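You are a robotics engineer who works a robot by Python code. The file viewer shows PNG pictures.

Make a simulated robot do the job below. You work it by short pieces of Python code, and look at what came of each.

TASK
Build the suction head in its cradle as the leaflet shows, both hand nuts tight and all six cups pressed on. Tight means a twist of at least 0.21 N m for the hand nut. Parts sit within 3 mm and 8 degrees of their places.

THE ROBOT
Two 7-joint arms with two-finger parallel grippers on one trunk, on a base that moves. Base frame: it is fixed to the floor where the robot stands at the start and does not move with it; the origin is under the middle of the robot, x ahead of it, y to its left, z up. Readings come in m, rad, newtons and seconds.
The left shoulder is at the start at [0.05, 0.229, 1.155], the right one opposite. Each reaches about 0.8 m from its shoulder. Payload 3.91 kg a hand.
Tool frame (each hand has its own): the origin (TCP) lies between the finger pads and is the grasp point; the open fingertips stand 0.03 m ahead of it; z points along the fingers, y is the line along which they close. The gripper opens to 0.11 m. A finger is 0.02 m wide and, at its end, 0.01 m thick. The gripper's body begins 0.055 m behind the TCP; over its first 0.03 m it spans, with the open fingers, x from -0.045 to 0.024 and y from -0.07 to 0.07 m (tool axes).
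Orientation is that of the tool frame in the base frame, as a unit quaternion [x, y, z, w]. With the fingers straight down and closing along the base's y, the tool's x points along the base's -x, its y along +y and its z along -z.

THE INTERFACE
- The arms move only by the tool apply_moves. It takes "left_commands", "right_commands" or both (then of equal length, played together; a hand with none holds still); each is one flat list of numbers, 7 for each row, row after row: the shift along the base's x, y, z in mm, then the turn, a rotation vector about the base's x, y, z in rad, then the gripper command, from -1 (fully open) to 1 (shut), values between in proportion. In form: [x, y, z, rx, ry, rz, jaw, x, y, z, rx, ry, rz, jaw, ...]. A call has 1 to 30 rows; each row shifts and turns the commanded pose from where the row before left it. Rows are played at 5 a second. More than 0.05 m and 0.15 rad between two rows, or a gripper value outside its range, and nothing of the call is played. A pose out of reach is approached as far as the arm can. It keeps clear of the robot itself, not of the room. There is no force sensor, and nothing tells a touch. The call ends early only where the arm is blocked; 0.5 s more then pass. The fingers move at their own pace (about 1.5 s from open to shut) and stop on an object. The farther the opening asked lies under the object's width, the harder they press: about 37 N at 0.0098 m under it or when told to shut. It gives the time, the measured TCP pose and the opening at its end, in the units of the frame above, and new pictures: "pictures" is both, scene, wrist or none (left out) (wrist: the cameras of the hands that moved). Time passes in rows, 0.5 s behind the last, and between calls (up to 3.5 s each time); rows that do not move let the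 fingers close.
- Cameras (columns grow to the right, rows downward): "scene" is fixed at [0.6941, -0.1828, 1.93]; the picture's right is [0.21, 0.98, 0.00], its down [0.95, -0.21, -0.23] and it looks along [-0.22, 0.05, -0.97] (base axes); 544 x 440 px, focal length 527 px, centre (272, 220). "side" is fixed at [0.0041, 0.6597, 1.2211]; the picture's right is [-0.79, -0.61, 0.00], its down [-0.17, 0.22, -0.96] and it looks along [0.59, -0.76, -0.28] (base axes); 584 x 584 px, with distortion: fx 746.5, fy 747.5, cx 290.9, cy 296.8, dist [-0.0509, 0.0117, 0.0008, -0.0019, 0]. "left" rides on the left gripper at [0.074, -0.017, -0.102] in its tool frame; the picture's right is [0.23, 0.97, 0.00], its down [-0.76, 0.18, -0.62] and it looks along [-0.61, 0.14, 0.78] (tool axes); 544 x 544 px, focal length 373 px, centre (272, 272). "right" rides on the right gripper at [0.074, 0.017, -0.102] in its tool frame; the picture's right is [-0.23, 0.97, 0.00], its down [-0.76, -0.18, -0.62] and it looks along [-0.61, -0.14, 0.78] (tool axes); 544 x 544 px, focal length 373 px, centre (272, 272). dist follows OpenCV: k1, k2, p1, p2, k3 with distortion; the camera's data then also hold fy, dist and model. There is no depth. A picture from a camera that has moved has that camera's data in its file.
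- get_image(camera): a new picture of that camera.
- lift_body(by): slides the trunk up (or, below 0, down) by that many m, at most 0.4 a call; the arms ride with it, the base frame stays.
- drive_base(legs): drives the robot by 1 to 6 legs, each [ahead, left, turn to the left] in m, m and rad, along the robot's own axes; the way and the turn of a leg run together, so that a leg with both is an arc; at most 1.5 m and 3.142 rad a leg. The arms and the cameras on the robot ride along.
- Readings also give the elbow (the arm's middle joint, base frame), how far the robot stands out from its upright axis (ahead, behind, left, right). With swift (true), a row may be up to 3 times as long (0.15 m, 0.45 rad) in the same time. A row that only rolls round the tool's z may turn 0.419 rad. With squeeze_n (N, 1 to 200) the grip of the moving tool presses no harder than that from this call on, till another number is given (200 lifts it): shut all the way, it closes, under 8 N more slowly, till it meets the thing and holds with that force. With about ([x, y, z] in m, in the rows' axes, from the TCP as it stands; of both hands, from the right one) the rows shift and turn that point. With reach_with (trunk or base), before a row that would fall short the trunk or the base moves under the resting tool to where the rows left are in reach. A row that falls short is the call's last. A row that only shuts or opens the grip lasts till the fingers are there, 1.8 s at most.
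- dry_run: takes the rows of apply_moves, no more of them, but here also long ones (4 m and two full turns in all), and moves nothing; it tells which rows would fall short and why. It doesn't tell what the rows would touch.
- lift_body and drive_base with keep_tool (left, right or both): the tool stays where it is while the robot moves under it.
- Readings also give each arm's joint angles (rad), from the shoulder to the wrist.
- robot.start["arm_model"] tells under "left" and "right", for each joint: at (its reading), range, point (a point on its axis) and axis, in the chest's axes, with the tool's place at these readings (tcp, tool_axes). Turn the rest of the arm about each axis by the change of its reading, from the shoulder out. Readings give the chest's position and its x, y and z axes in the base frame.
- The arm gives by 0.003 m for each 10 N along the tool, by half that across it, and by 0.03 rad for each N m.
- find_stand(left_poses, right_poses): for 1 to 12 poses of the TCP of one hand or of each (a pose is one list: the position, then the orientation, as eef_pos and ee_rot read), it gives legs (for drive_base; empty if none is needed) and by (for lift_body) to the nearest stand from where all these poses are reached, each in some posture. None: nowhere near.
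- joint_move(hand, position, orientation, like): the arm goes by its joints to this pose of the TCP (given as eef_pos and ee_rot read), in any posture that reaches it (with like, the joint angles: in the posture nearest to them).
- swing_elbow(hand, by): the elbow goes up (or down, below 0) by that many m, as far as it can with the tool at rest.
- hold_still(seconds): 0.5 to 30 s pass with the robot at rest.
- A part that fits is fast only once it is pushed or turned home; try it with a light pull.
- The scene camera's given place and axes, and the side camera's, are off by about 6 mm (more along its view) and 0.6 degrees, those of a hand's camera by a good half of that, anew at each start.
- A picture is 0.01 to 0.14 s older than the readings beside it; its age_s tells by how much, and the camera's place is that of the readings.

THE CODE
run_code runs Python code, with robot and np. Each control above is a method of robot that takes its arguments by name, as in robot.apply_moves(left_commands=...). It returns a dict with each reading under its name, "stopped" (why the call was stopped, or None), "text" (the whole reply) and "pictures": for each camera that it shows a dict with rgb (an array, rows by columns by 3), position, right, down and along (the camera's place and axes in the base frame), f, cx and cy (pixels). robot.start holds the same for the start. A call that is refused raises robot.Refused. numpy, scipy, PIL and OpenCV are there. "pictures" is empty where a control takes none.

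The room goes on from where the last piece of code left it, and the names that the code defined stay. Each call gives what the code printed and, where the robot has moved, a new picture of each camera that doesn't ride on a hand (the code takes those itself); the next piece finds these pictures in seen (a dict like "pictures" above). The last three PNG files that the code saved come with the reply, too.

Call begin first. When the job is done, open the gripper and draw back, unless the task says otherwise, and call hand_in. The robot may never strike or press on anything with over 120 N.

Request:
begin()

```text
The code runs in /workdir/runs/start0.
t: 0.0
left_eef_pos: [0.4128, 0.0548, 1.1848]
left_ee_rot: [-0.001, 1.0, 0.001, 0.0]
left_gripper_width: 0.11
left_joint angles: [1.97, 0.37, -1.379, 1.574, -1.178, 1.887, -1.834]
left_elbow: [0.3222, 0.3234, 1.2766]
right_eef_pos: [0.3097, -0.2776, 1.1459]
right_ee_rot: [0.001, 1.0, 0.0, -0.001]
right_gripper_width: 0.1099
right_joint angles: [-0.115, 2.164, 0.552, 2.168, 2.274, -1.534, 0.791]
right_elbow: [0.0885, -0.4803, 1.3343]
trunk travel left (down, up): [-0.375, 0.128]
robot x, y, heading: [0.0031, -0.0035, 0.004]
stands out: [0.458, 0.295, 0.386, 0.554]
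chest position: [-0.0006, -0.001, 1.155]
chest axes: [[1.0, 0.0, 0.0], [0.0, 1.0, 0.0], [0.0, 0.0, 1.0]]
at 0 s; pictures: scene, side
```

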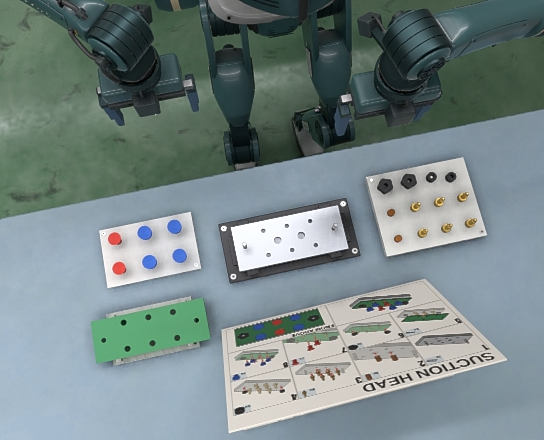

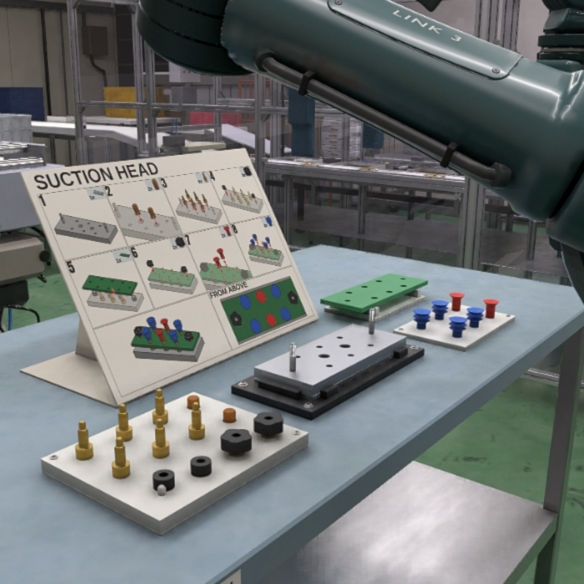

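```python
import cv2, json, os
from PIL import Image
print(os.getcwd())
st=robot.start
for k,v in st.items():
    if k not in('pictures',): print(k, v)
for k,p in st['pictures'].items():
    print(k,{a:b for a,b in p.items() if a!='rgb'})
def save(name,rgb,box=None,s=1):
    im=Image.fromarray(np.asarray(rgb).astype(np.uint8))
    if box: im=im.crop(box)
    if s!=1: im=im.resize((int(im.width*s),int(im.height*s)),Image.BICUBIC)
    im.save(name)
save('a.png',st['pictures']['side']['rgb'],(10,140,330,420),4)
save('b.png',st['pictures']['scene']['rgb'],(70,140,520,440),3)
```

```text
/workdir/runs/start0
stopped None
text t: 0.0
left_eef_pos: [0.4128, 0.0548, 1.1848]
left_ee_rot: [-0.001, 1.0, 0.001, 0.0]
left_gripper_width: 0.11
left_joint angles: [1.97, 0.37, -1.379, 1.574, -1.178, 1.887, -1.834]
left_elbow: [0.3222, 0.3234, 1.2766]
right_eef_pos: [0.3097, -0.2776, 1.1459]
right_ee_rot: [0.001, 1.0, 0.0, -0.001]
right_gripper_width: 0.1099
right_joint angles: [-0.115, 2.164, 0.552, 2.168, 2.274, -1.534, 0.791]
right_elbow: [0.0885, -0.4803, 1.3343]
trunk travel left (down, up): [-0.375, 0.128]
robot x, y, heading: [0.0031, -0.0035, 0.004]
stands out: [0.458, 0.295, 0.386, 0.554]
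chest position: [-0.0006, -0.001, 1.155]
chest axes: [[1.0, 0.0, 0.0], [0.0, 1.0, 0.0], [0.0, 0.0, 1.0]]
t 0.0
left_eef_pos [0.4128, 0.0548, 1.1848]
left_ee_rot [-0.001, 1.0, 0.001, 0.0]
left_gripper_width 0.11
left_joint angles [1.97, 0.37, -1.379, 1.574, -1.178, 1.887, -1.834]
left_elbow [0.3222, 0.3234, 1.2766]
right_eef_pos [0.3097, -0.2776, 1.1459]
right_ee_rot [0.001, 1.0, 0.0, -0.001]
right_gripper_width 0.1099
right_joint angles [-0.115, 2.164, 0.552, 2.168, 2.274, -1.534, 0.791]
right_elbow [0.0885, -0.4803, 1.3343]
trunk travel left (down, up) [-0.375, 0.128]
robot x, y, heading [0.0031, -0.0035, 0.004]
stands out [0.458, 0.295, 0.386, 0.554]
chest position [-0.0006, -0.001, 1.155]
chest axes [[1.0, 0.0, 0.0], [0.0, 1.0, 0.0], [0.0, 0.0, 1.0]]
arm_model {'left': {'at': [1.971, 0.36931, -1.37916, 1.57481, -1.1774, 1.88757, -1.83417], 'range': [[-1.15192, 2.96706], [-0.40143, 2.56563], [-2.56563, 2.56563], [0.03491, 2.51327], [-2.86234, 2.86234], [-2.00713, 2.00713], [-3.00197, 3.00197]], 'point': [[0.05, 0.1646, 0.0], [0.05, 0.229, 0.0], [0.1299, 0.2626, 0.0338], [0.3213, 0.3226, 0.1189], [0.3624, 0.2417, 0.1561], [0.4131, 0.0547, 0.2198], [0.4132, 0.0547, 0.1648]], 'axis': [[0.0, -1.0, 0.0], [-0.3896, 0.0, 0.921], [-0.8589, -0.361, -0.3633], [0.4458, -0.1776, -0.8774], [-0.2489, 0.9169, -0.312], [0.9651, 0.262, 0.0004], [-0.0005, 0.0005, 1.0]], 'slides': [False, False, False, False, False, False, False], 'tcp': [0.4132, 0.0546, 0.0298], 'tool_axes': [[-1.0, -0.0017, -0.0005], [-0.0017, 1.0, -0.0005], [0.0005, -0.0005, -1.0]]}, 'right': {'at': [-0.11589, 2.16456, 0.55222, 2.1677, 2.27451, -1.53397, 0.78994], 'range': [[-1.15192, 2.96706], [-0.40143, 2.56563], [-2.56563, 2.56563], [0.03491, 2.51327], [-2.86234, 2.86234], [-2.00713, 2.00713], [-3.00197, 3.00197]],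 'point': [[0.05, -0.1646, 0.0], [0.05, -0.229, 0.0], [0.056, -0.3061, 0.0517], [0.088, -0.4801, 0.1789], [0.1668, -0.4225, 0.1884], [0.3105, -0.2779, 0.1809], [0.3105, -0.2779, 0.1259]], 'axis': [[0.0, -1.0, 0.0], [-0.9933, 0.0, 0.1157], [0.0647, -0.8289, 0.5557], [-0.4395, 0.4763, 0.7616], [0.7046, 0.7087, -0.0366], [0.7092, -0.705, 0.0005], [0.0006, -0.0002, -1.0]], 'slides': [False, False, False, False, False, False, False], 'tcp': [0.3106, -0.2779, -0.0091], 'tool_axes': [[-1.0, 0.0016, -0.0006], [0.0016, 1.0, -0.0002], [0.0006, -0.0002, -1.0]]}}
scene {'position': array([ 0.6941, -0.1828,  1.93  ]), 'right': array([0.2125, 0.9772, 0.    ]), 'down': array([ 0.9516, -0.2069, -0.2274]), 'along': array([-0.2222,  0.0483, -0.9738]), 'f': 527.2, 'cx': 272.0, 'cy': 220.0, 'age_s': 0.1}
right {'position': array([ 0.2379, -0.2592,  1.248 ]), 'right': array([ 2.285e-01,  9.736e-01, -2.000e-04]), 'down': array([ 0.7606, -0.1784,  0.6243]), 'along': array([ 0.6077, -0.1428, -0.7812]), 'f': 373.2, 'cx': 272.0, 'cy': 272.0, 'age_s': 0.045}
left {'position': array([0.3386, 0.0378, 1.2864]), 'right': array([-0.2287,  0.9735, -0.    ]), 'down': array([0.7614, 0.1789, 0.6231]), 'along': array([ 0.6066,  0.1425, -0.7821]), 'f': 373.2, 'cx': 272.0, 'cy': 272.0, 'age_s': 0.038}
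side {'position': array([0.0041, 0.6597, 1.2211]), 'right': array([-0.7915, -0.6112,  0.    ]), 'down': array([-0.1712,  0.2218, -0.9599]), 'along': array([ 0.5867, -0.7598, -0.2802]), 'f': 746.5, 'cx': 290.9, 'cy': 296.8, 'fy': 747.5, 'dist': array([-0.0509,  0.0117,  0.0008, -0.0019,  0.    ]), 'model': 'radial', 'age_s': 0.074}
at 0 s; pictures: a.png, b.png
```

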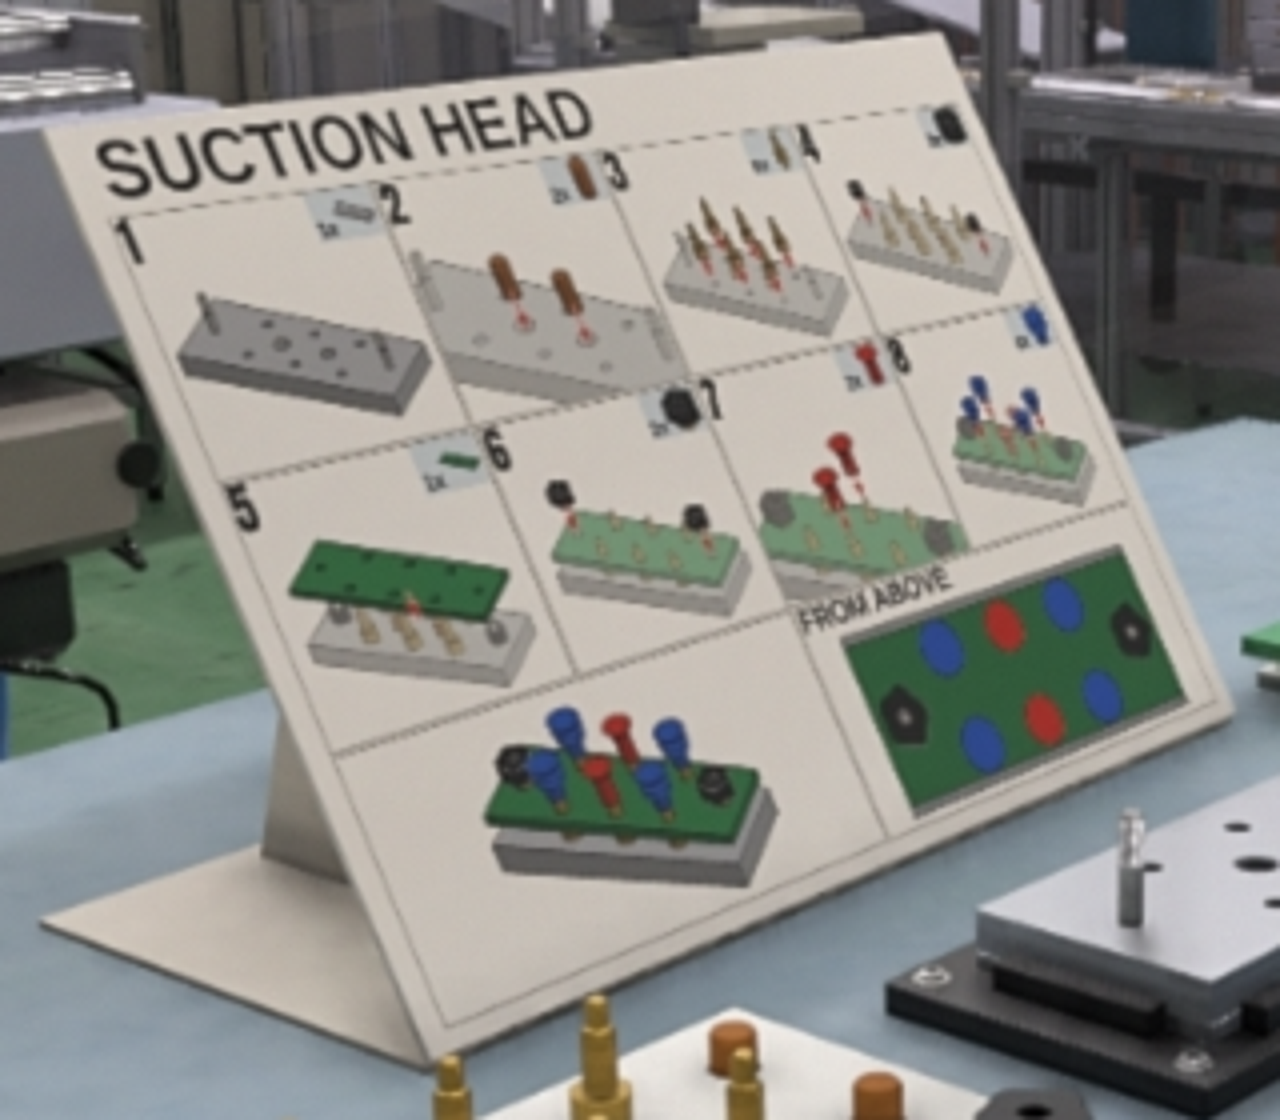

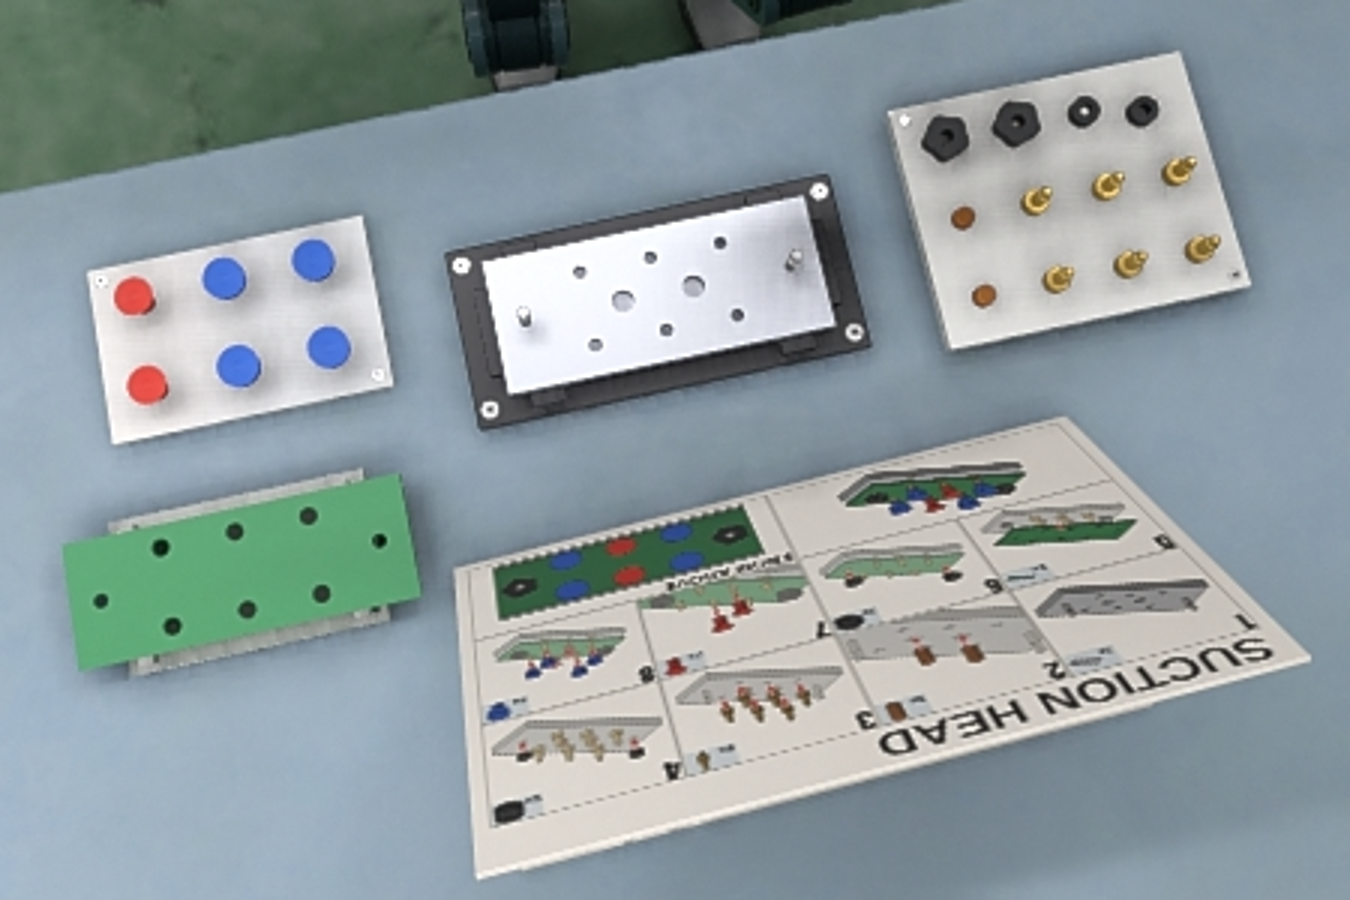

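```python
from scipy.spatial.transform import Rotation as Rot
def ray(c,u,v):
    if 'dist' in c:
        K=np.array([[c['f'],0,c['cx']],[0,c['fy'],c['cy']],[0,0,1.]])
        x,y=cv2.undistortPoints(np.array([[[u,v]]],float),K,np.array(c['dist']))[0,0]
    else:
        x=(u-c['cx'])/c['f'];y=(v-c['cy'])/c['f']
    d=np.array(c['along'])+x*np.array(c['right'])+y*np.array(c['down'])
    return np.array(c['position']),d/np.linalg.norm(d)
def proj(c,P):
    d=np.atleast_2d(np.array(P,float))-c['position']
    x=d@c['right']/(d@c['along']);y=d@c['down']/(d@c['along'])
    if 'dist' in c:
        k1,k2,p1,p2,k3=c['dist'];r2=x*x+y*y;s=1+k1*r2+k2*r2*r2
        x,y=x*s+2*p1*x*y+p2*(r2+2*x*x),y*s+p1*(r2+2*y*y)+2*p2*x*y
    return np.squeeze(np.stack([c['cx']+c['f']*x,c['cy']+c.get('fy',c['f'])*y],-1))
def onz(c,u,v,z):
    o,d=ray(c,u,v);return o+d*(z-o[2])/d[2]
def tri(obs):
    A=np.zeros((3,3));b=np.zeros(3);rs=[ray(*o) for o in obs]
    for o,d in rs:
        M=np.eye(3)-np.outer(d,d);A+=M;b+=M@o
    P=np.linalg.solve(A,b)
    return P,[float(np.linalg.norm(np.cross(P-o,d))) for o,d in rs]
np.set_printoptions(precision=4,suppress=True,linewidth=150)
sc=st['pictures']['scene'];sd=st['pictures']['side']
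def B(u,v): return (70+u/3-.33,140+v/3-.33)
for n,a,b in [('studL',B(796,256),(292.5,344)),('studR',B(524,312),(372,309)),('holeL',B(693,286),(324,356)),('holeR',B(623,300),(345,346)),('nut1',B(946,136),(268,417)),('nut2',B(1018,122),(236,435)),('filt',B(962,217),(229,411)),('red',B(134,296),(491,301)),('stemtip',B(1216,240),(82,422)),('trayc',B(1180,53),(161,522))]:
    print(n,tri([(sc,*a),(sd,*b)]))
L=robot.get_image(camera='left');R=robot.get_image(camera='right')
print(L.keys());
save('a.png',L['pictures']['left']['rgb'],None,2);save('b.png',R['pictures']['right']['rgb'],None,2)
save('c.png',sd['rgb'],(30,260,530,540),3)
```

```text
studL (array([ 0.5066, -0.0085,  0.9192]), [0.008777070046912734, 0.008777070046912677])
studR (array([ 0.5067, -0.1899,  0.9192]), [0.009958922022806639, 0.009958922022806582])
holeL (array([ 0.5062, -0.0752,  0.8844]), [0.009709147703161433, 0.009709147703161584])
holeR (array([ 0.5059, -0.1233,  0.8843]), [0.01002901398124798, 0.010029013981247956])
nut1 (array([0.441 , 0.1173, 0.8905]), [0.009011273552541589, 0.009011273552541695])
nut2 (array([0.4408, 0.168 , 0.8903]), [0.008032339493544004, 0.008032339493544054])
filt (array([0.4963, 0.116 , 0.8806]), [0.00882940953881869, 0.008829409538818889])
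red (array([ 0.4367, -0.4435,  0.8856]), [0.01234359316780555, 0.012343593167805601])
stemtip (array([0.5498, 0.2675, 0.9088]), [0.005805510420837402, 0.005805510420837367])
trayc (array([0.4098, 0.2985, 0.8727]), [0.006118551106369415, 0.006118551106369429])
dict_keys(['stopped', 'text', 'taken', 'pictures'])
at 0 s; pictures: a.png, b.png, c.png
```

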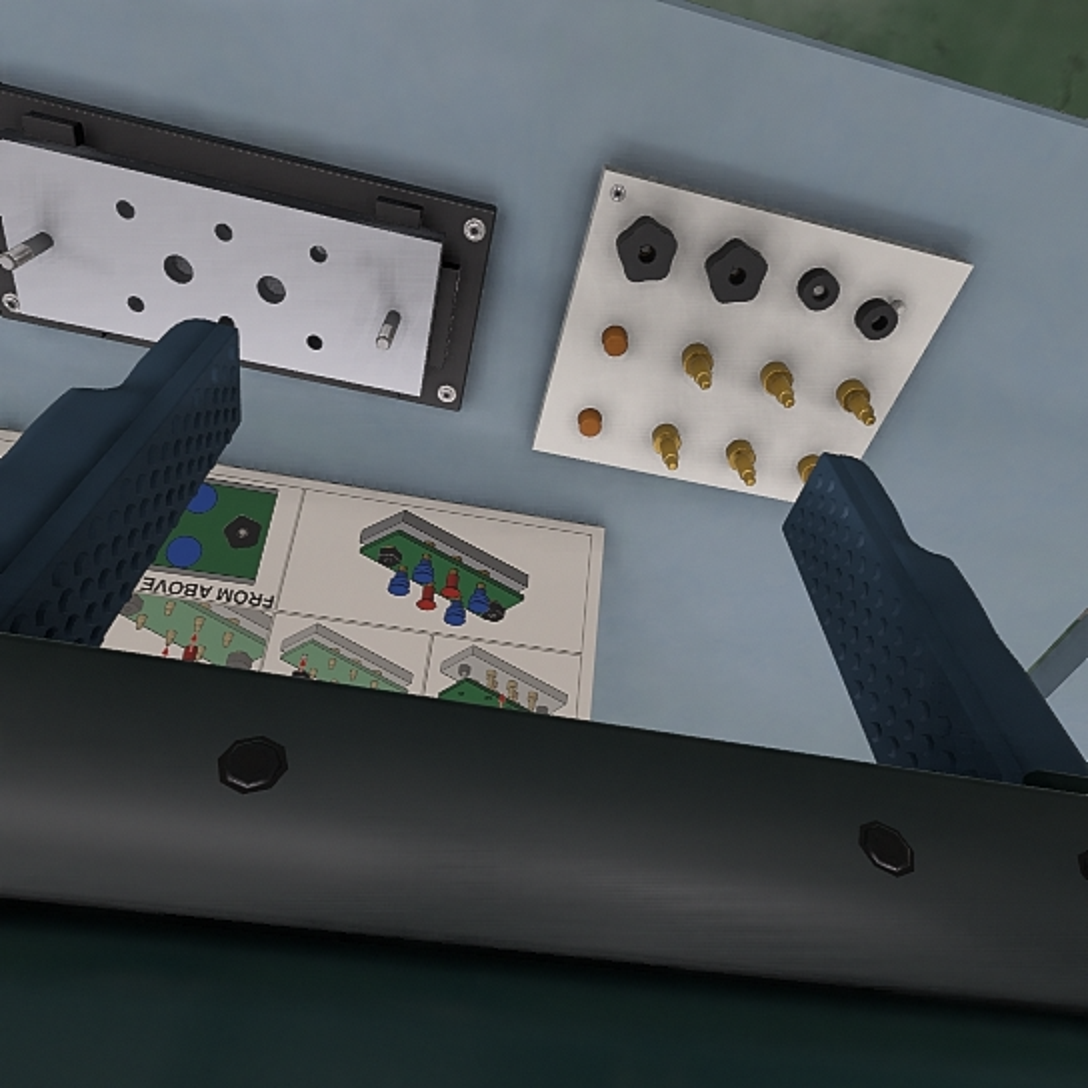

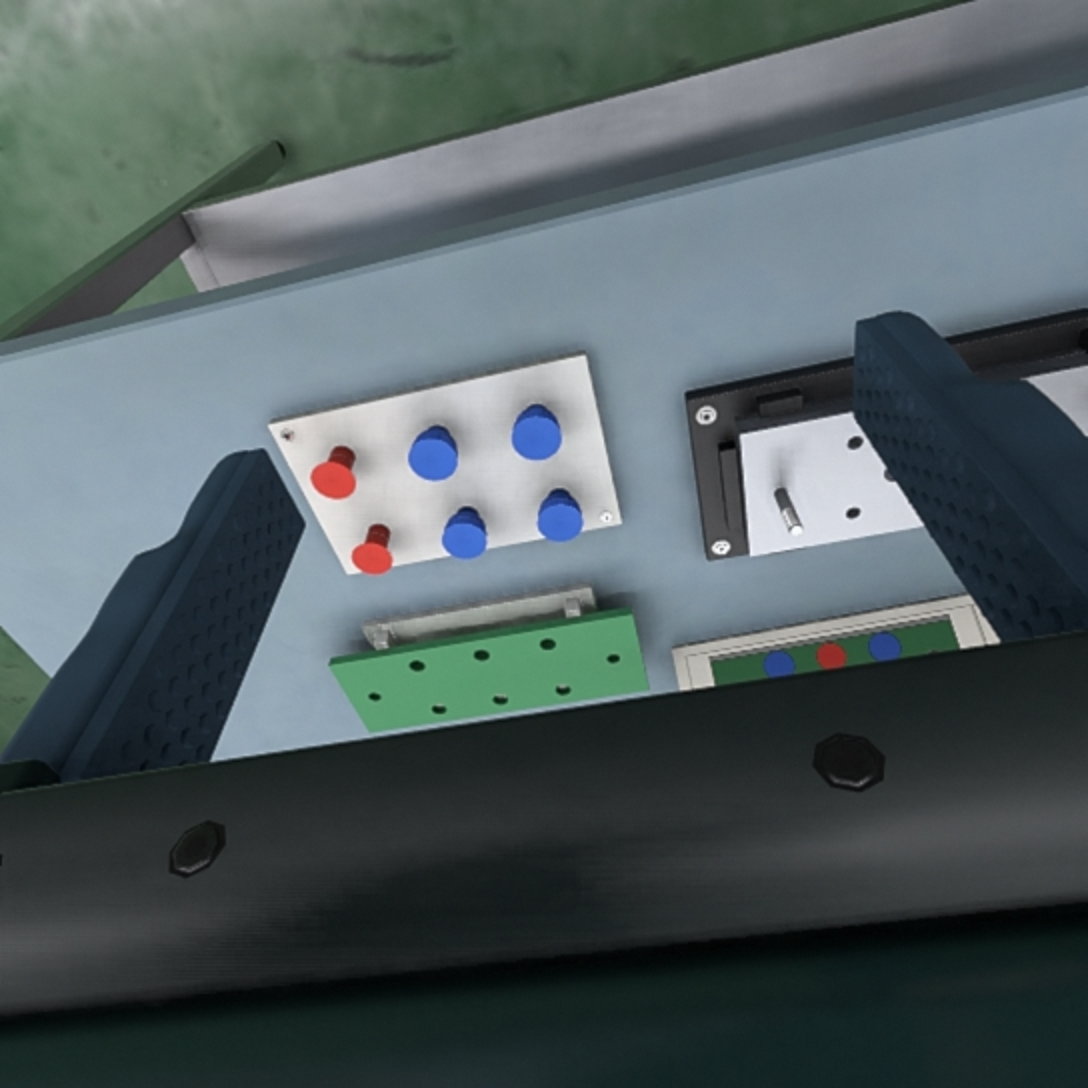

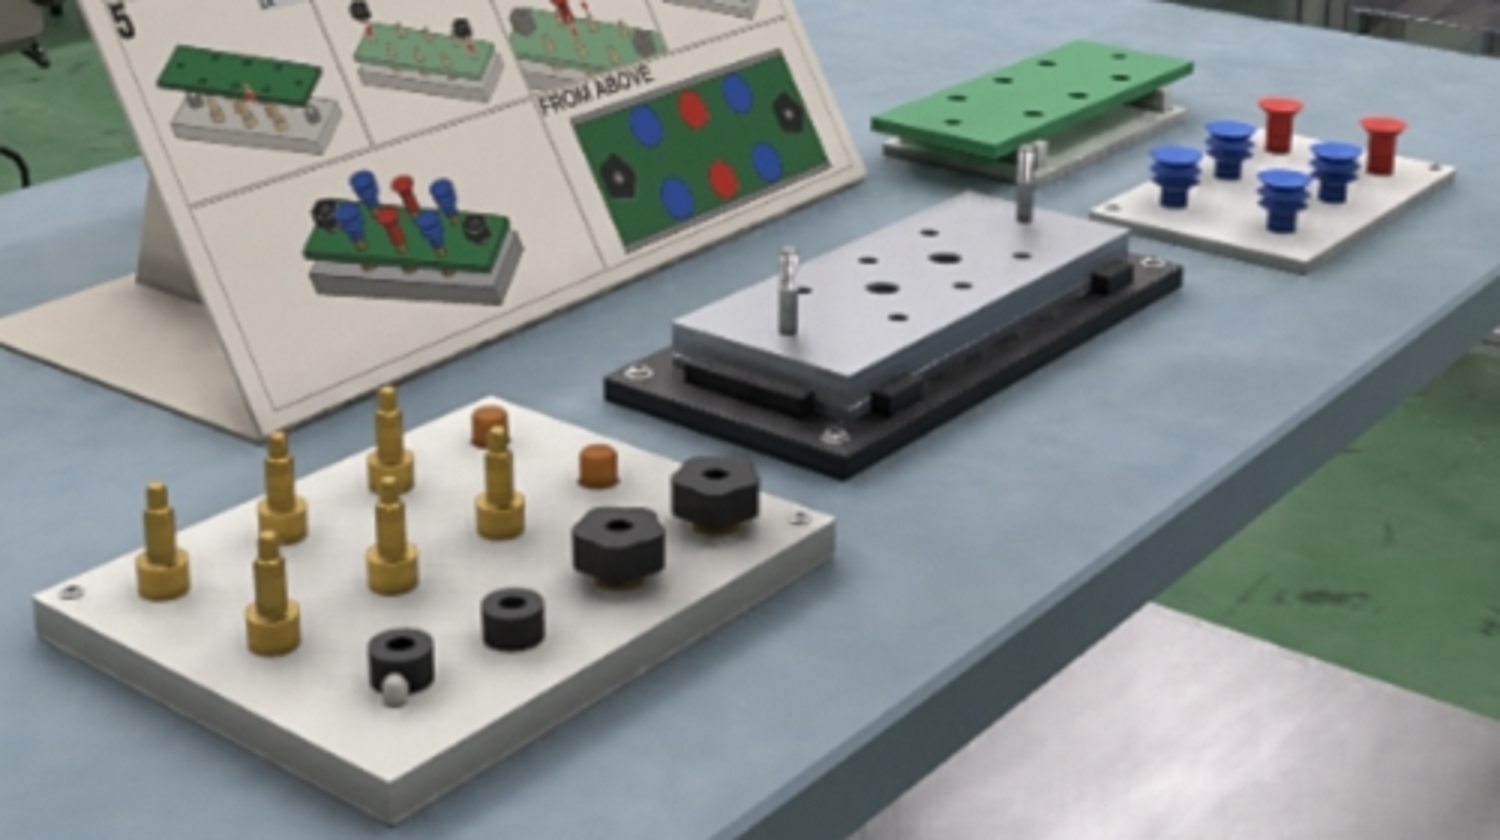

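```python
import time
S=dict(st)
def pose(h): return np.array(S[h+'_eef_pos'],float),Rot.from_quat(S[h+'_ee_rot'])
RD=Rot.from_quat([0,1,0,0])
def RY(yaw=0,pitch=0): return Rot.from_euler('z',yaw,degrees=True)*Rot.from_euler('y',-pitch,degrees=True)*RD
def dry(h,P,R,jaw=-1):
    p,r=pose(h)
    row=list((np.array(P)-p)*1000)+list((R*r.inv()).as_rotvec())+[jaw]
    o=robot.dry_run(**{h+'_commands':[float(x) for x in row]})
    return o['text']
for h,P,y in [('left',[0.506,-0.19,0.92],0),('left',[0.506,-0.19,0.92],-45),('left',[0.506,-0.19,0.92],-90),('left',[0.54,-0.15,0.92],0),('left',[0.55,0.27,0.90],0),('left',[0.55,0.27,0.90],-90),('left',[0.55,0.27,0.90],90),('right',[0.506,-0.01,0.92],0),('right',[0.506,-0.01,0.92],90),('right',[0.63,-0.38,0.9],90),('right',[0.63,-0.38,0.9],-90),('right',[0.506,-0.1,0.92],90),('right',[0.506,-0.1,0.92],-90)]:
    print(h,P,y,dry(h,P,RY(y)))
print([m for m in dir(robot) if not m.startswith('_')])
```

```text
left [0.506, -0.19, 0.92] 0 left hand would fall short: row 1 (row 1: joint 2 at its end (1 is at the shoulder); short by 0.042 m and 0.0 rad; no clear posture reaches the last pose from here; it does with the base 0.1 m ahead and 0.0 to the left; it does with the tool turned by [-0.524, 0.0, 0.0] rad about the base axes; with reach_with the robot looks for a place from which the rows are in reach)
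left [0.506, -0.19, 0.92] -45 left hand would fall short: row 1 (row 1: joint 2 at its end (1 is at the shoulder); short by 0.042 m and 0.087 rad; no clear posture reaches the last pose from here; it does with the base 0.1 m ahead and 0.0 to the left; it does with the tool turned by [0.0, -0.524, 0.0] rad about the base axes; with reach_with the robot looks for a place from which the rows are in reach)
left [0.506, -0.19, 0.92] -90 left hand would fall short: row 1 (row 1: joint 7 at its end (1 is at the shoulder); short by 0.115 m and 0.489 rad; no clear posture reaches the last pose from here; it does with the base 0.1 m ahead and 0.0 to the left; it does with the tool turned by [0.0, -0.524, 0.0] rad about the base axes; with reach_with the robot looks for a place from which the rows are in reach)
left [0.54, -0.15, 0.92] 0 left hand would fall short: row 1 (row 1: joint 2 at its end (1 is at the shoulder); short by 0.027 m and 0.0 rad; no clear posture reaches the last pose from here; it does with the base 0.1 m ahead and 0.0 to the left; it does with the tool turned by [0.0, -0.524, 0.0] rad about the base axes; with reach_with the robot looks for a place from which the rows are in reach)
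left [0.55, 0.27, 0.9] 0 every row is in reach
left [0.55, 0.27, 0.9] -90 left hand would fall short: row 1 (row 1: joint 7 at its end (1 is at the shoulder); short by 0.175 m and 0.733 rad; another posture of the arm reaches the last pose; with reach_with the robot looks for a place from which the rows are in reach)
left [0.55, 0.27, 0.9] 90 every row is in reach
right [0.506, -0.01, 0.92] 0 right hand would fall short: row 1 (row 1: joint 1, 2 at its end (1 is at the shoulder); short by 0.162 m and 0.0 rad; another posture of the arm reaches the last pose; with reach_with the robot looks for a place from which the rows are in reach)
right [0.506, -0.01, 0.92] 90 right hand would fall short: row 1 (row 1: joint 1, 2 at its end (1 is at the shoulder); short by 0.16 m and 0.628 rad; another posture of the arm reaches the last pose; with reach_with the robot looks for a place from which the rows are in reach)
right [0.63, -0.38, 0.9] 90 right hand would fall short: row 1 (row 1: joint 1, 2 at its end (1 is at the shoulder); short by 0.069 m and 0.262 rad; another posture of the arm reaches the last pose; with reach_with the robot looks for a place from which the rows are in reach)
right [0.63, -0.38, 0.9] -90 right hand would fall short: row 1 (row 1: joint 1, 2 at its end (1 is at the shoulder); short by 0.069 m and 0.262 rad; another posture of the arm reaches the last pose; with reach_with the robot looks for a place from which the rows are in reach)
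right [0.506, -0.1, 0.92] 90 right hand would fall short: row 1 (row 1: joint 1, 2 at its end (1 is at the shoulder); short by 0.085 m and 0.367 rad; another posture of the arm reaches the last pose; with reach_with the robot looks for a place from which the rows are in reach)
right [0.506, -0.1, 0.92] -90 right hand would fall short: row 1 (row 1: joint 1, 2 at its end (1 is at the shoulder); short by 0.085 m and 0.367 rad; another posture of the arm reaches the last pose; with reach_with the robot looks for a place from which the rows are in reach)
['Refused', 'start']
at 0 s; pictures: scene, side
```

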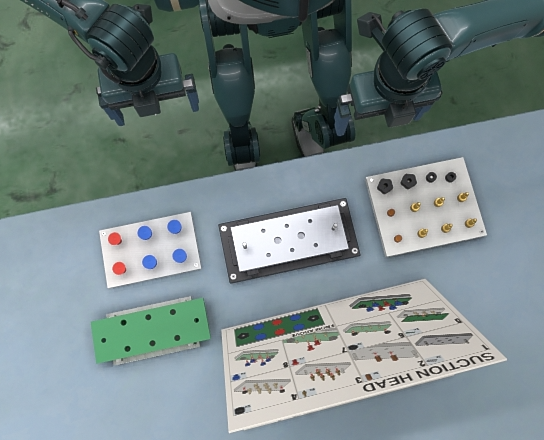

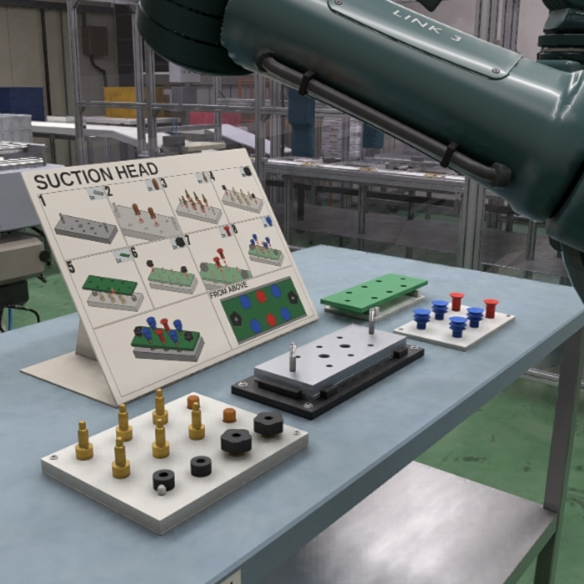

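```python
AM=st['arm_model']
def fk(h,q,full=False):
    m=AM[h];R=np.eye(3);t=np.zeros(3);pts=[];axs=[]
    for i in range(7):
        a=np.array(m['axis'][i]);a=a/np.linalg.norm(a);p=np.array(m['point'][i])
        pts.append(R@p+t);axs.append(R@a)
        Ri=Rot.from_rotvec(a*(q[i]-m['at'][i])).as_matrix()
        t=R@(p-Ri@p)+t;R=R@Ri
    P=R@np.array(m['tcp'])+t;T=R@np.array(m['tool_axes']).T
    return (P,T,np.array(pts),np.array(axs)) if full else (P,T)
from scipy.optimize import least_squares
def ik(h,P,R,q0,chest,w=0.01,margin=0.05):
    rg=np.array(AM[h]['range']);q0=np.array(q0,float)
    def f(q):
        p,T=fk(h,q)
        return np.r_[(p+chest-P)*10,Rot.from_matrix(T@R.as_matrix().T).as_rotvec()*2,w*(q-q0)]
    s=least_squares(f,np.clip(q0,rg[:,0]+margin+1e-3,rg[:,1]-margin-1e-3),bounds=(rg[:,0]+margin,rg[:,1]-margin))
    return s.x,np.linalg.norm(s.fun[:6])
def PQ(P,R): return [float(x) for x in list(P)+list(R.as_quat())]
lp=[PQ(p,RY(0)) for p in ([0.506,-0.19,0.92],[0.54,-0.15,0.92],[0.55,0.28,0.9],[0.44,0.28,0.9],[0.44,0.11,0.9],[0.506,-0.19,1.0])]
rp=[PQ(p,RY(0)) for p in ([0.506,-0.01,0.92],[0.54,-0.05,0.92],[0.44,-0.44,0.9],[0.62,-0.39,0.9],[0.54,-0.05,1.0])]
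print(robot.find_stand(left_poses=lp,right_poses=rp))
for u,v in [(0,215),(544,116),(315,155),(240,165)]:
    print(onz(sc,u,v,0.86),onz(sc,u,v,0.1),onz(sc,u,v,0.5))
print('plate',tri([(sc,*B(379,541)),(sd,30+953/3,260+122/3)]),tri([(sc,*B(101,601)),(sd,30+1118/3,260+57/3)]))
print('leaflet',tri([(sc,*B(1064,418)),(sd,10+428/4,140+1062/4)]),tri([(sc,*B(1310,658)),(sd,10+45/4,140+130/4)]),tri([(sc,*B(478,877)),(sd,10+940/4,140+33/4)]),tri([(sc,*B(456,568)),(sd,10+1232/4,140+715/4)]))
```

```text
{'stopped': None, 'text': 'legs: [[0.0, -0.075, 0.0]]\nby: 0.0', 'legs': [[0.0, -0.075, 0.0]], 'by': 0.0, 'pictures': {}}
[ 0.3187 -0.6827  0.86  ] [ 0.0521 -1.0377  0.1   ] [ 0.1924 -0.8508  0.5   ]
[0.3482 0.5006 0.86  ] [0.1025 0.986  0.1   ] [0.2318 0.7305 0.5   ]
[ 0.3296 -0.0091  0.86  ] [0.0707 0.1142 0.1   ] [0.2069 0.0493 0.5   ]
[ 0.3175 -0.1709  0.86  ] [ 0.05   -0.1624  0.1   ] [ 0.1908 -0.1669  0.5   ]
plate (array([ 0.6275, -0.3131,  0.8799]), [0.009844312527268043, 0.009844312527268178]) (array([ 0.6281, -0.4956,  0.8784]), [0.01121727551754971, 0.011217275517549656])
leaflet (array([0.6406, 0.1523, 0.859 ]), [0.007077078448582895, 0.007077078448582901]) (array([0.7921, 0.156 , 1.1161]), [0.0018609215894208996, 0.0018609215894207856]) (array([ 0.8075, -0.2674,  1.1137]), [0.004917353630716767, 0.004917353630716628]) (array([ 0.654 , -0.2691,  0.855 ]), [0.010090620364668804, 0.010090620364668833])
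at 0 s; pictures: scene, side
```

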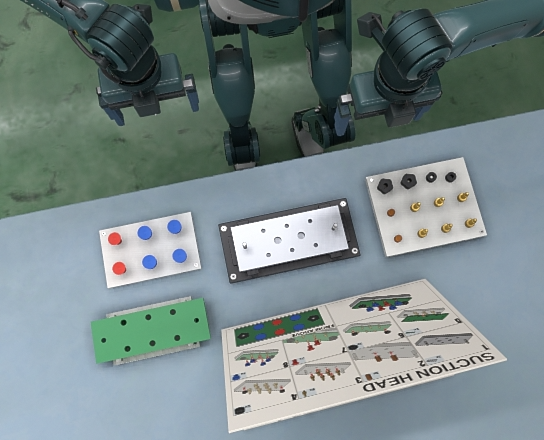

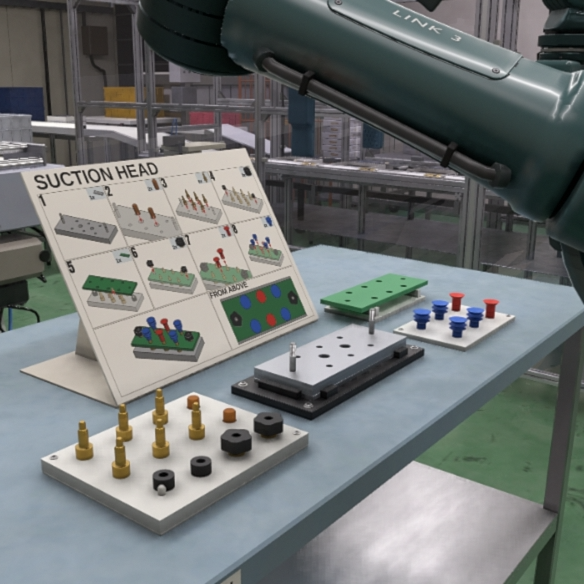

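```python
def upd(o):
    for k,v in o.items():
        if k not in('pictures','text'): S[k]=v
    if o.get('stopped'): print('STOPPED:',o['stopped'])
    return o
o=upd(robot.drive_base(legs=[[0.06,-0.09,0.0]]))
print(o['text'])
ch=np.array(S['chest position'])
for h,Ps in [('left',([0.506,-0.19,0.92],[0.54,-0.15,0.92],[0.506,-0.01,0.92],[0.55,0.28,0.9],[0.44,0.28,0.9],[0.44,0.11,0.9])),('right',([0.506,-0.01,0.92],[0.506,-0.19,0.92],[0.44,-0.44,0.9],[0.44,-0.31,0.9],[0.62,-0.39,0.9]))]:
    q0=np.array([1.2,0.6,-0.9,1.4,-1.0,1.3,-1.5])
    if h=='right': q0=q0*np.array([1,1,-1,1,-1,1,-1])
    for P in Ps:
        q,e=ik(h,np.array(P),RY(0),q0,ch)
        print(h,P,q.round(2),round(e,4),(fk(h,q,True)[2][3]+ch).round(3))
```

```text
t: 1.8
left_eef_pos: [0.4749, -0.0354, 1.1849]
left_ee_rot: [0.0, 1.0, 0.001, 0.0]
left_gripper_width: 0.11
left_joint angles: [1.97, 0.37, -1.379, 1.574, -1.178, 1.887, -1.834]
left_elbow: [0.3797, 0.2327, 1.2728]
right_eef_pos: [0.3717, -0.3679, 1.1449]
right_ee_rot: [0.002, 1.0, 0.0, -0.001]
right_gripper_width: 0.1099
right_joint angles: [-0.115, 2.164, 0.552, 2.168, 2.274, -1.534, 0.791]
right_elbow: [0.1479, -0.5703, 1.3339]
trunk travel left (down, up): [-0.375, 0.128]
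robot x, y, heading: [0.0596, -0.0898, -0.002]
stands out: [0.458, 0.295, 0.386, 0.554]
chest position: [0.0611, -0.0881, 1.1562]
chest axes: [[1.0, -0.0021, -0.0002], [0.0021, 1.0, 0.0003], [0.0002, -0.0003, 1.0]]
left [0.506, -0.19, 0.92] [ 1.47 -0.08 -1.59  1.25 -1.67  1.53 -1.81] 0.0001 [0.417 0.097 1.124]
left [0.54, -0.15, 0.92] [ 1.46  0.01 -1.57  1.24 -1.67  1.53 -1.92] 0.0001 [0.42  0.125 1.123]
left [0.506, -0.01, 0.92] [ 1.38  0.48 -1.48  1.73 -1.74  1.6  -1.9 ] 0.0 [0.39  0.267 1.104]
left [0.55, 0.28, 0.9] [ 1.22  1.05 -1.29  1.54 -1.74  1.54 -2.67] 0.0001 [0.274 0.4   1.102]
left [0.44, 0.28, 0.9] [ 1.01  1.35 -1.17  2.   -1.73  1.49 -2.51] 0.0001 [0.187 0.44  1.118]
left [0.44, 0.11, 0.9] [ 1.18  0.92 -1.35  2.11 -1.82  1.61 -1.99] 0.0001 [0.3   0.376 1.083]
right [0.506, -0.01, 0.92] [ 1.43 -0.35  2.52  0.08  1.    1.67  2.95] 1.8283 [ 0.401 -0.221  1.1  ]
right [0.506, -0.19, 0.92] [ 0.32 -0.35 -0.1   1.93  2.76  1.96  2.95] 0.8213 [ 0.221 -0.208  0.887]
right [0.44, -0.44, 0.9] [ 0.67 -0.35  0.81  1.95  2.31  1.96  2.08] 0.5003 [ 0.305 -0.224  0.932]
right [0.44, -0.31, 0.9] [ 2.13 -0.35  2.52  2.    1.31  1.    1.86] 0.7557 [ 0.37  -0.221  1.298]
right [0.62, -0.39, 0.9] [ 1.07 -0.35  0.9   1.25  2.19  1.83  2.49] 0.0002 [ 0.377 -0.225  1.025]
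at 2 s; pictures: scene, side
```

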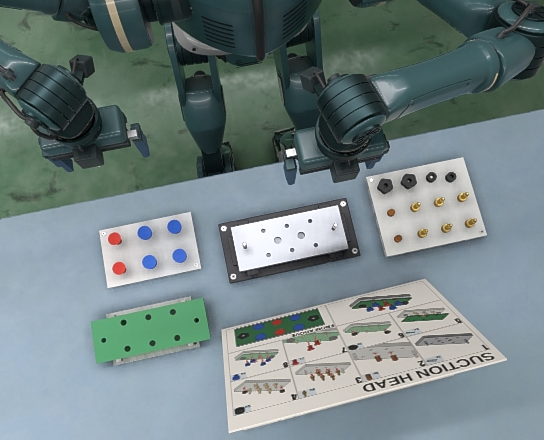

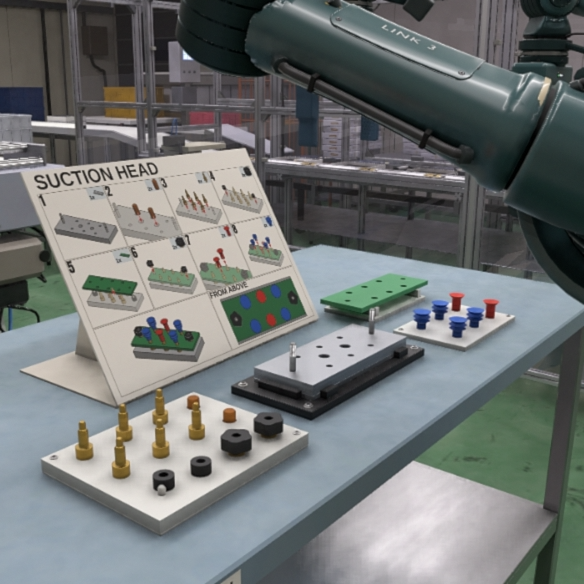

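```python
q0=np.array([1.2,0.6,-0.9,1.4,-1.0,1.3,-1.5])
for P in ([0.506,-0.01,0.92],[0.506,-0.19,0.92],[0.44,-0.44,0.9],[0.44,-0.31,0.9],[0.62,-0.39,0.9],[0.45,-0.48,1.10]):
    q,e=ik('right',np.array(P),RY(0),q0,ch)
    print(P,q.round(2),round(e,4),(fk('right',q,True)[2][3]+ch).round(3))
try:
    o=upd(robot.joint_move(hand='right',position=[0.45,-0.48,1.10],orientation=[0,1,0,0],like=[float(x) for x in q]))
    print(o['text'])
except robot.Refused as e: print('refused',e)
```

```text
[0.506, -0.01, 0.92] [ 1.46  0.   -1.58  1.34 -1.68  1.54 -1.8 ] 0.0001 [ 0.419 -0.298  1.121]
[0.506, -0.19, 0.92] [ 1.36  0.55 -1.46  1.77 -1.74  1.61 -1.94] 0.0 [ 0.38  -0.463  1.102]
[0.44, -0.44, 0.9] [ 1.03  1.32 -1.18  2.02 -1.75  1.5  -2.46] 0.0001 [ 0.195 -0.613  1.114]
[0.44, -0.31, 0.9] [ 1.16  0.99 -1.32  2.11 -1.81  1.6  -2.06] 0.0001 [ 0.283 -0.566  1.086]
[0.62, -0.39, 0.9] [ 1.35  0.75 -1.41  1.25 -1.73  1.53 -2.65] 0.0001 [ 0.346 -0.514  1.106]
[0.45, -0.48, 1.1] [ 1.7   1.32 -1.28  1.85 -1.42  1.96 -2.57] 0.0002 [ 0.206 -0.612  1.174]
t: 7.9
left_eef_pos: [0.4749, -0.0354, 1.1849]
left_ee_rot: [0.0, 1.0, 0.001, 0.0]
left_gripper_width: 0.11
left_joint angles: [1.962, 0.374, -1.382, 1.587, -1.185, 1.88, -1.831]
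left_elbow: [0.3851, 0.2345, 1.2769]
right_eef_pos: [0.4494, -0.4808, 1.0994]
right_ee_rot: [0.002, 1.0, 0.0, -0.002]
right_gripper_width: 0.1099
right_joint angles: [1.597, 1.302, -1.175, 1.854, -1.438, 1.976, -2.56]
right_elbow: [0.2073, -0.6144, 1.1706]
trunk travel left (down, up): [-0.375, 0.128]
robot x, y, heading: [0.0598, -0.0902, -0.002]
stands out: [0.458, 0.295, 0.387, 0.587]
chest position: [0.0607, -0.0903, 1.1593]
chest axes: [[1.0, -0.002, -0.0001], [0.002, 1.0, 0.0], [0.0001, 0.0, 1.0]]
at 8 s; pictures: scene, side
```

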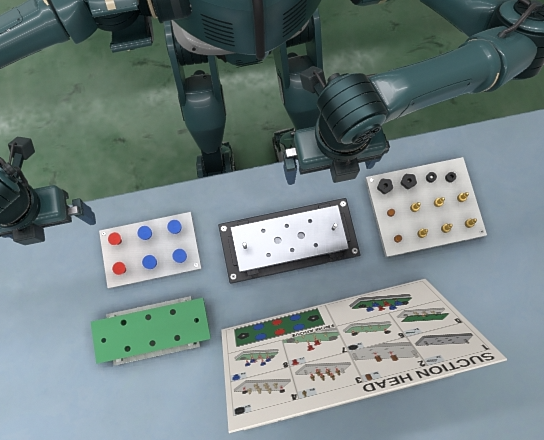

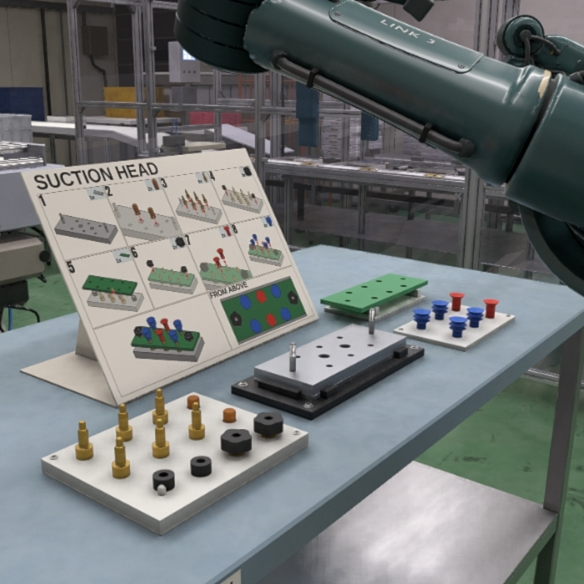

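```python
CMD={h:list(pose(h)) for h in('left','right')}
JAW={'left':-1.0,'right':-1.0}
def jw(w): return float(np.clip(1-2*w/0.11,-1,1))
LOG=[]
def play(h,rows,**kw):
    o=None
    for i in range(0,len(rows),30):
        rr=rows[i:i+30]
        o=upd(robot.apply_moves(**{h+'_commands':[float(x) for r in rr for x in r]},**kw))
        for r in rr:
            CMD[h][0]=CMD[h][0]+np.array(r[:3])/1000;CMD[h][1]=Rot.from_rotvec(r[3:6])*CMD[h][1];JAW[h]=r[6]
        p,r=pose(h)
        LOG.append((h,CMD[h][0].copy(),p,(r*CMD[h][1].inv()).as_rotvec()))
        if o.get('stopped') or 'short' in o['text']:
            print(o['text']);CMD[h]=list(pose(h));raise RuntimeError('move stopped')
    return o
def seg(p0,r0,p1,r1,jaw,step=0.03,rstep=0.12):
    d=np.array(p1)-p0;rv=(r1*r0.inv()).as_rotvec()
    n=int(max(1,np.ceil(np.linalg.norm(d)/step-1e-9),np.ceil(np.linalg.norm(rv)/rstep-1e-9)))
    return [list(d*1000/n)+list(rv/n)+[jaw] for _ in range(n)]
def err(h):
    p,r=pose(h);return (p-CMD[h][0])*1000,(r*CMD[h][1].inv()).as_rotvec()*1000
def go(h,P=None,R=None,jaw=None,step=0.03,rstep=0.12,wait=1,quiet=False,**kw):
    p0,r0=CMD[h];P=p0 if P is None else np.array(P,float);R=r0 if R is None else R;jaw=JAW[h] if jaw is None else jaw
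    o=play(h,seg(p0,r0,P,R,jaw,step,rstep)+[[0]*6+[jaw]]*wait,**kw)
    if not quiet:
        e,er=err(h);print(h,'at',CMD[h][0],'err mm',e.round(1),'mrad',er.round(0),'w',S[h+'_gripper_width'])
    return o
SH={}
def shot(h,name=None):
    c=dict(robot.get_image(camera=h)['pictures'][h])
    if h in CMD:
        c['cmd']=(CMD[h][0].copy(),CMD[h][1]);c['meas']=pose(h);c['hand']=h;c['w']=S[h+'_gripper_width'];c['q']=S[h+'_joint angles']
    if name: SH[name]=c
    return c
go('left',[0.60,0.03,1.08],RY(0,35))
c=shot('left','lf1');save('a.png',np.rot90(c['rgb'],2),(0,150,544,544),2.5)
go('left',[0.60,-0.14,1.08],RY(0,35))
c=shot('left','lf2');save('b.png',np.rot90(c['rgb'],2),(0,150,544,544),2.5)
print(S['left_joint angles'])
```

```text
left at [0.6  0.03 1.08] err mm [-3.2 -1.2 -0.2] mrad [ 1.  2. -2.] w 0.11
left at [ 0.6  -0.14  1.08] err mm [-1.4 -0.4 -0.5] mrad [2. 2. 1.] w 0.11
[1.826, 0.096, -1.621, 1.471, -1.915, 1.461, -1.737]
at 11 s; pictures: scene, side, a.png, b.png
```

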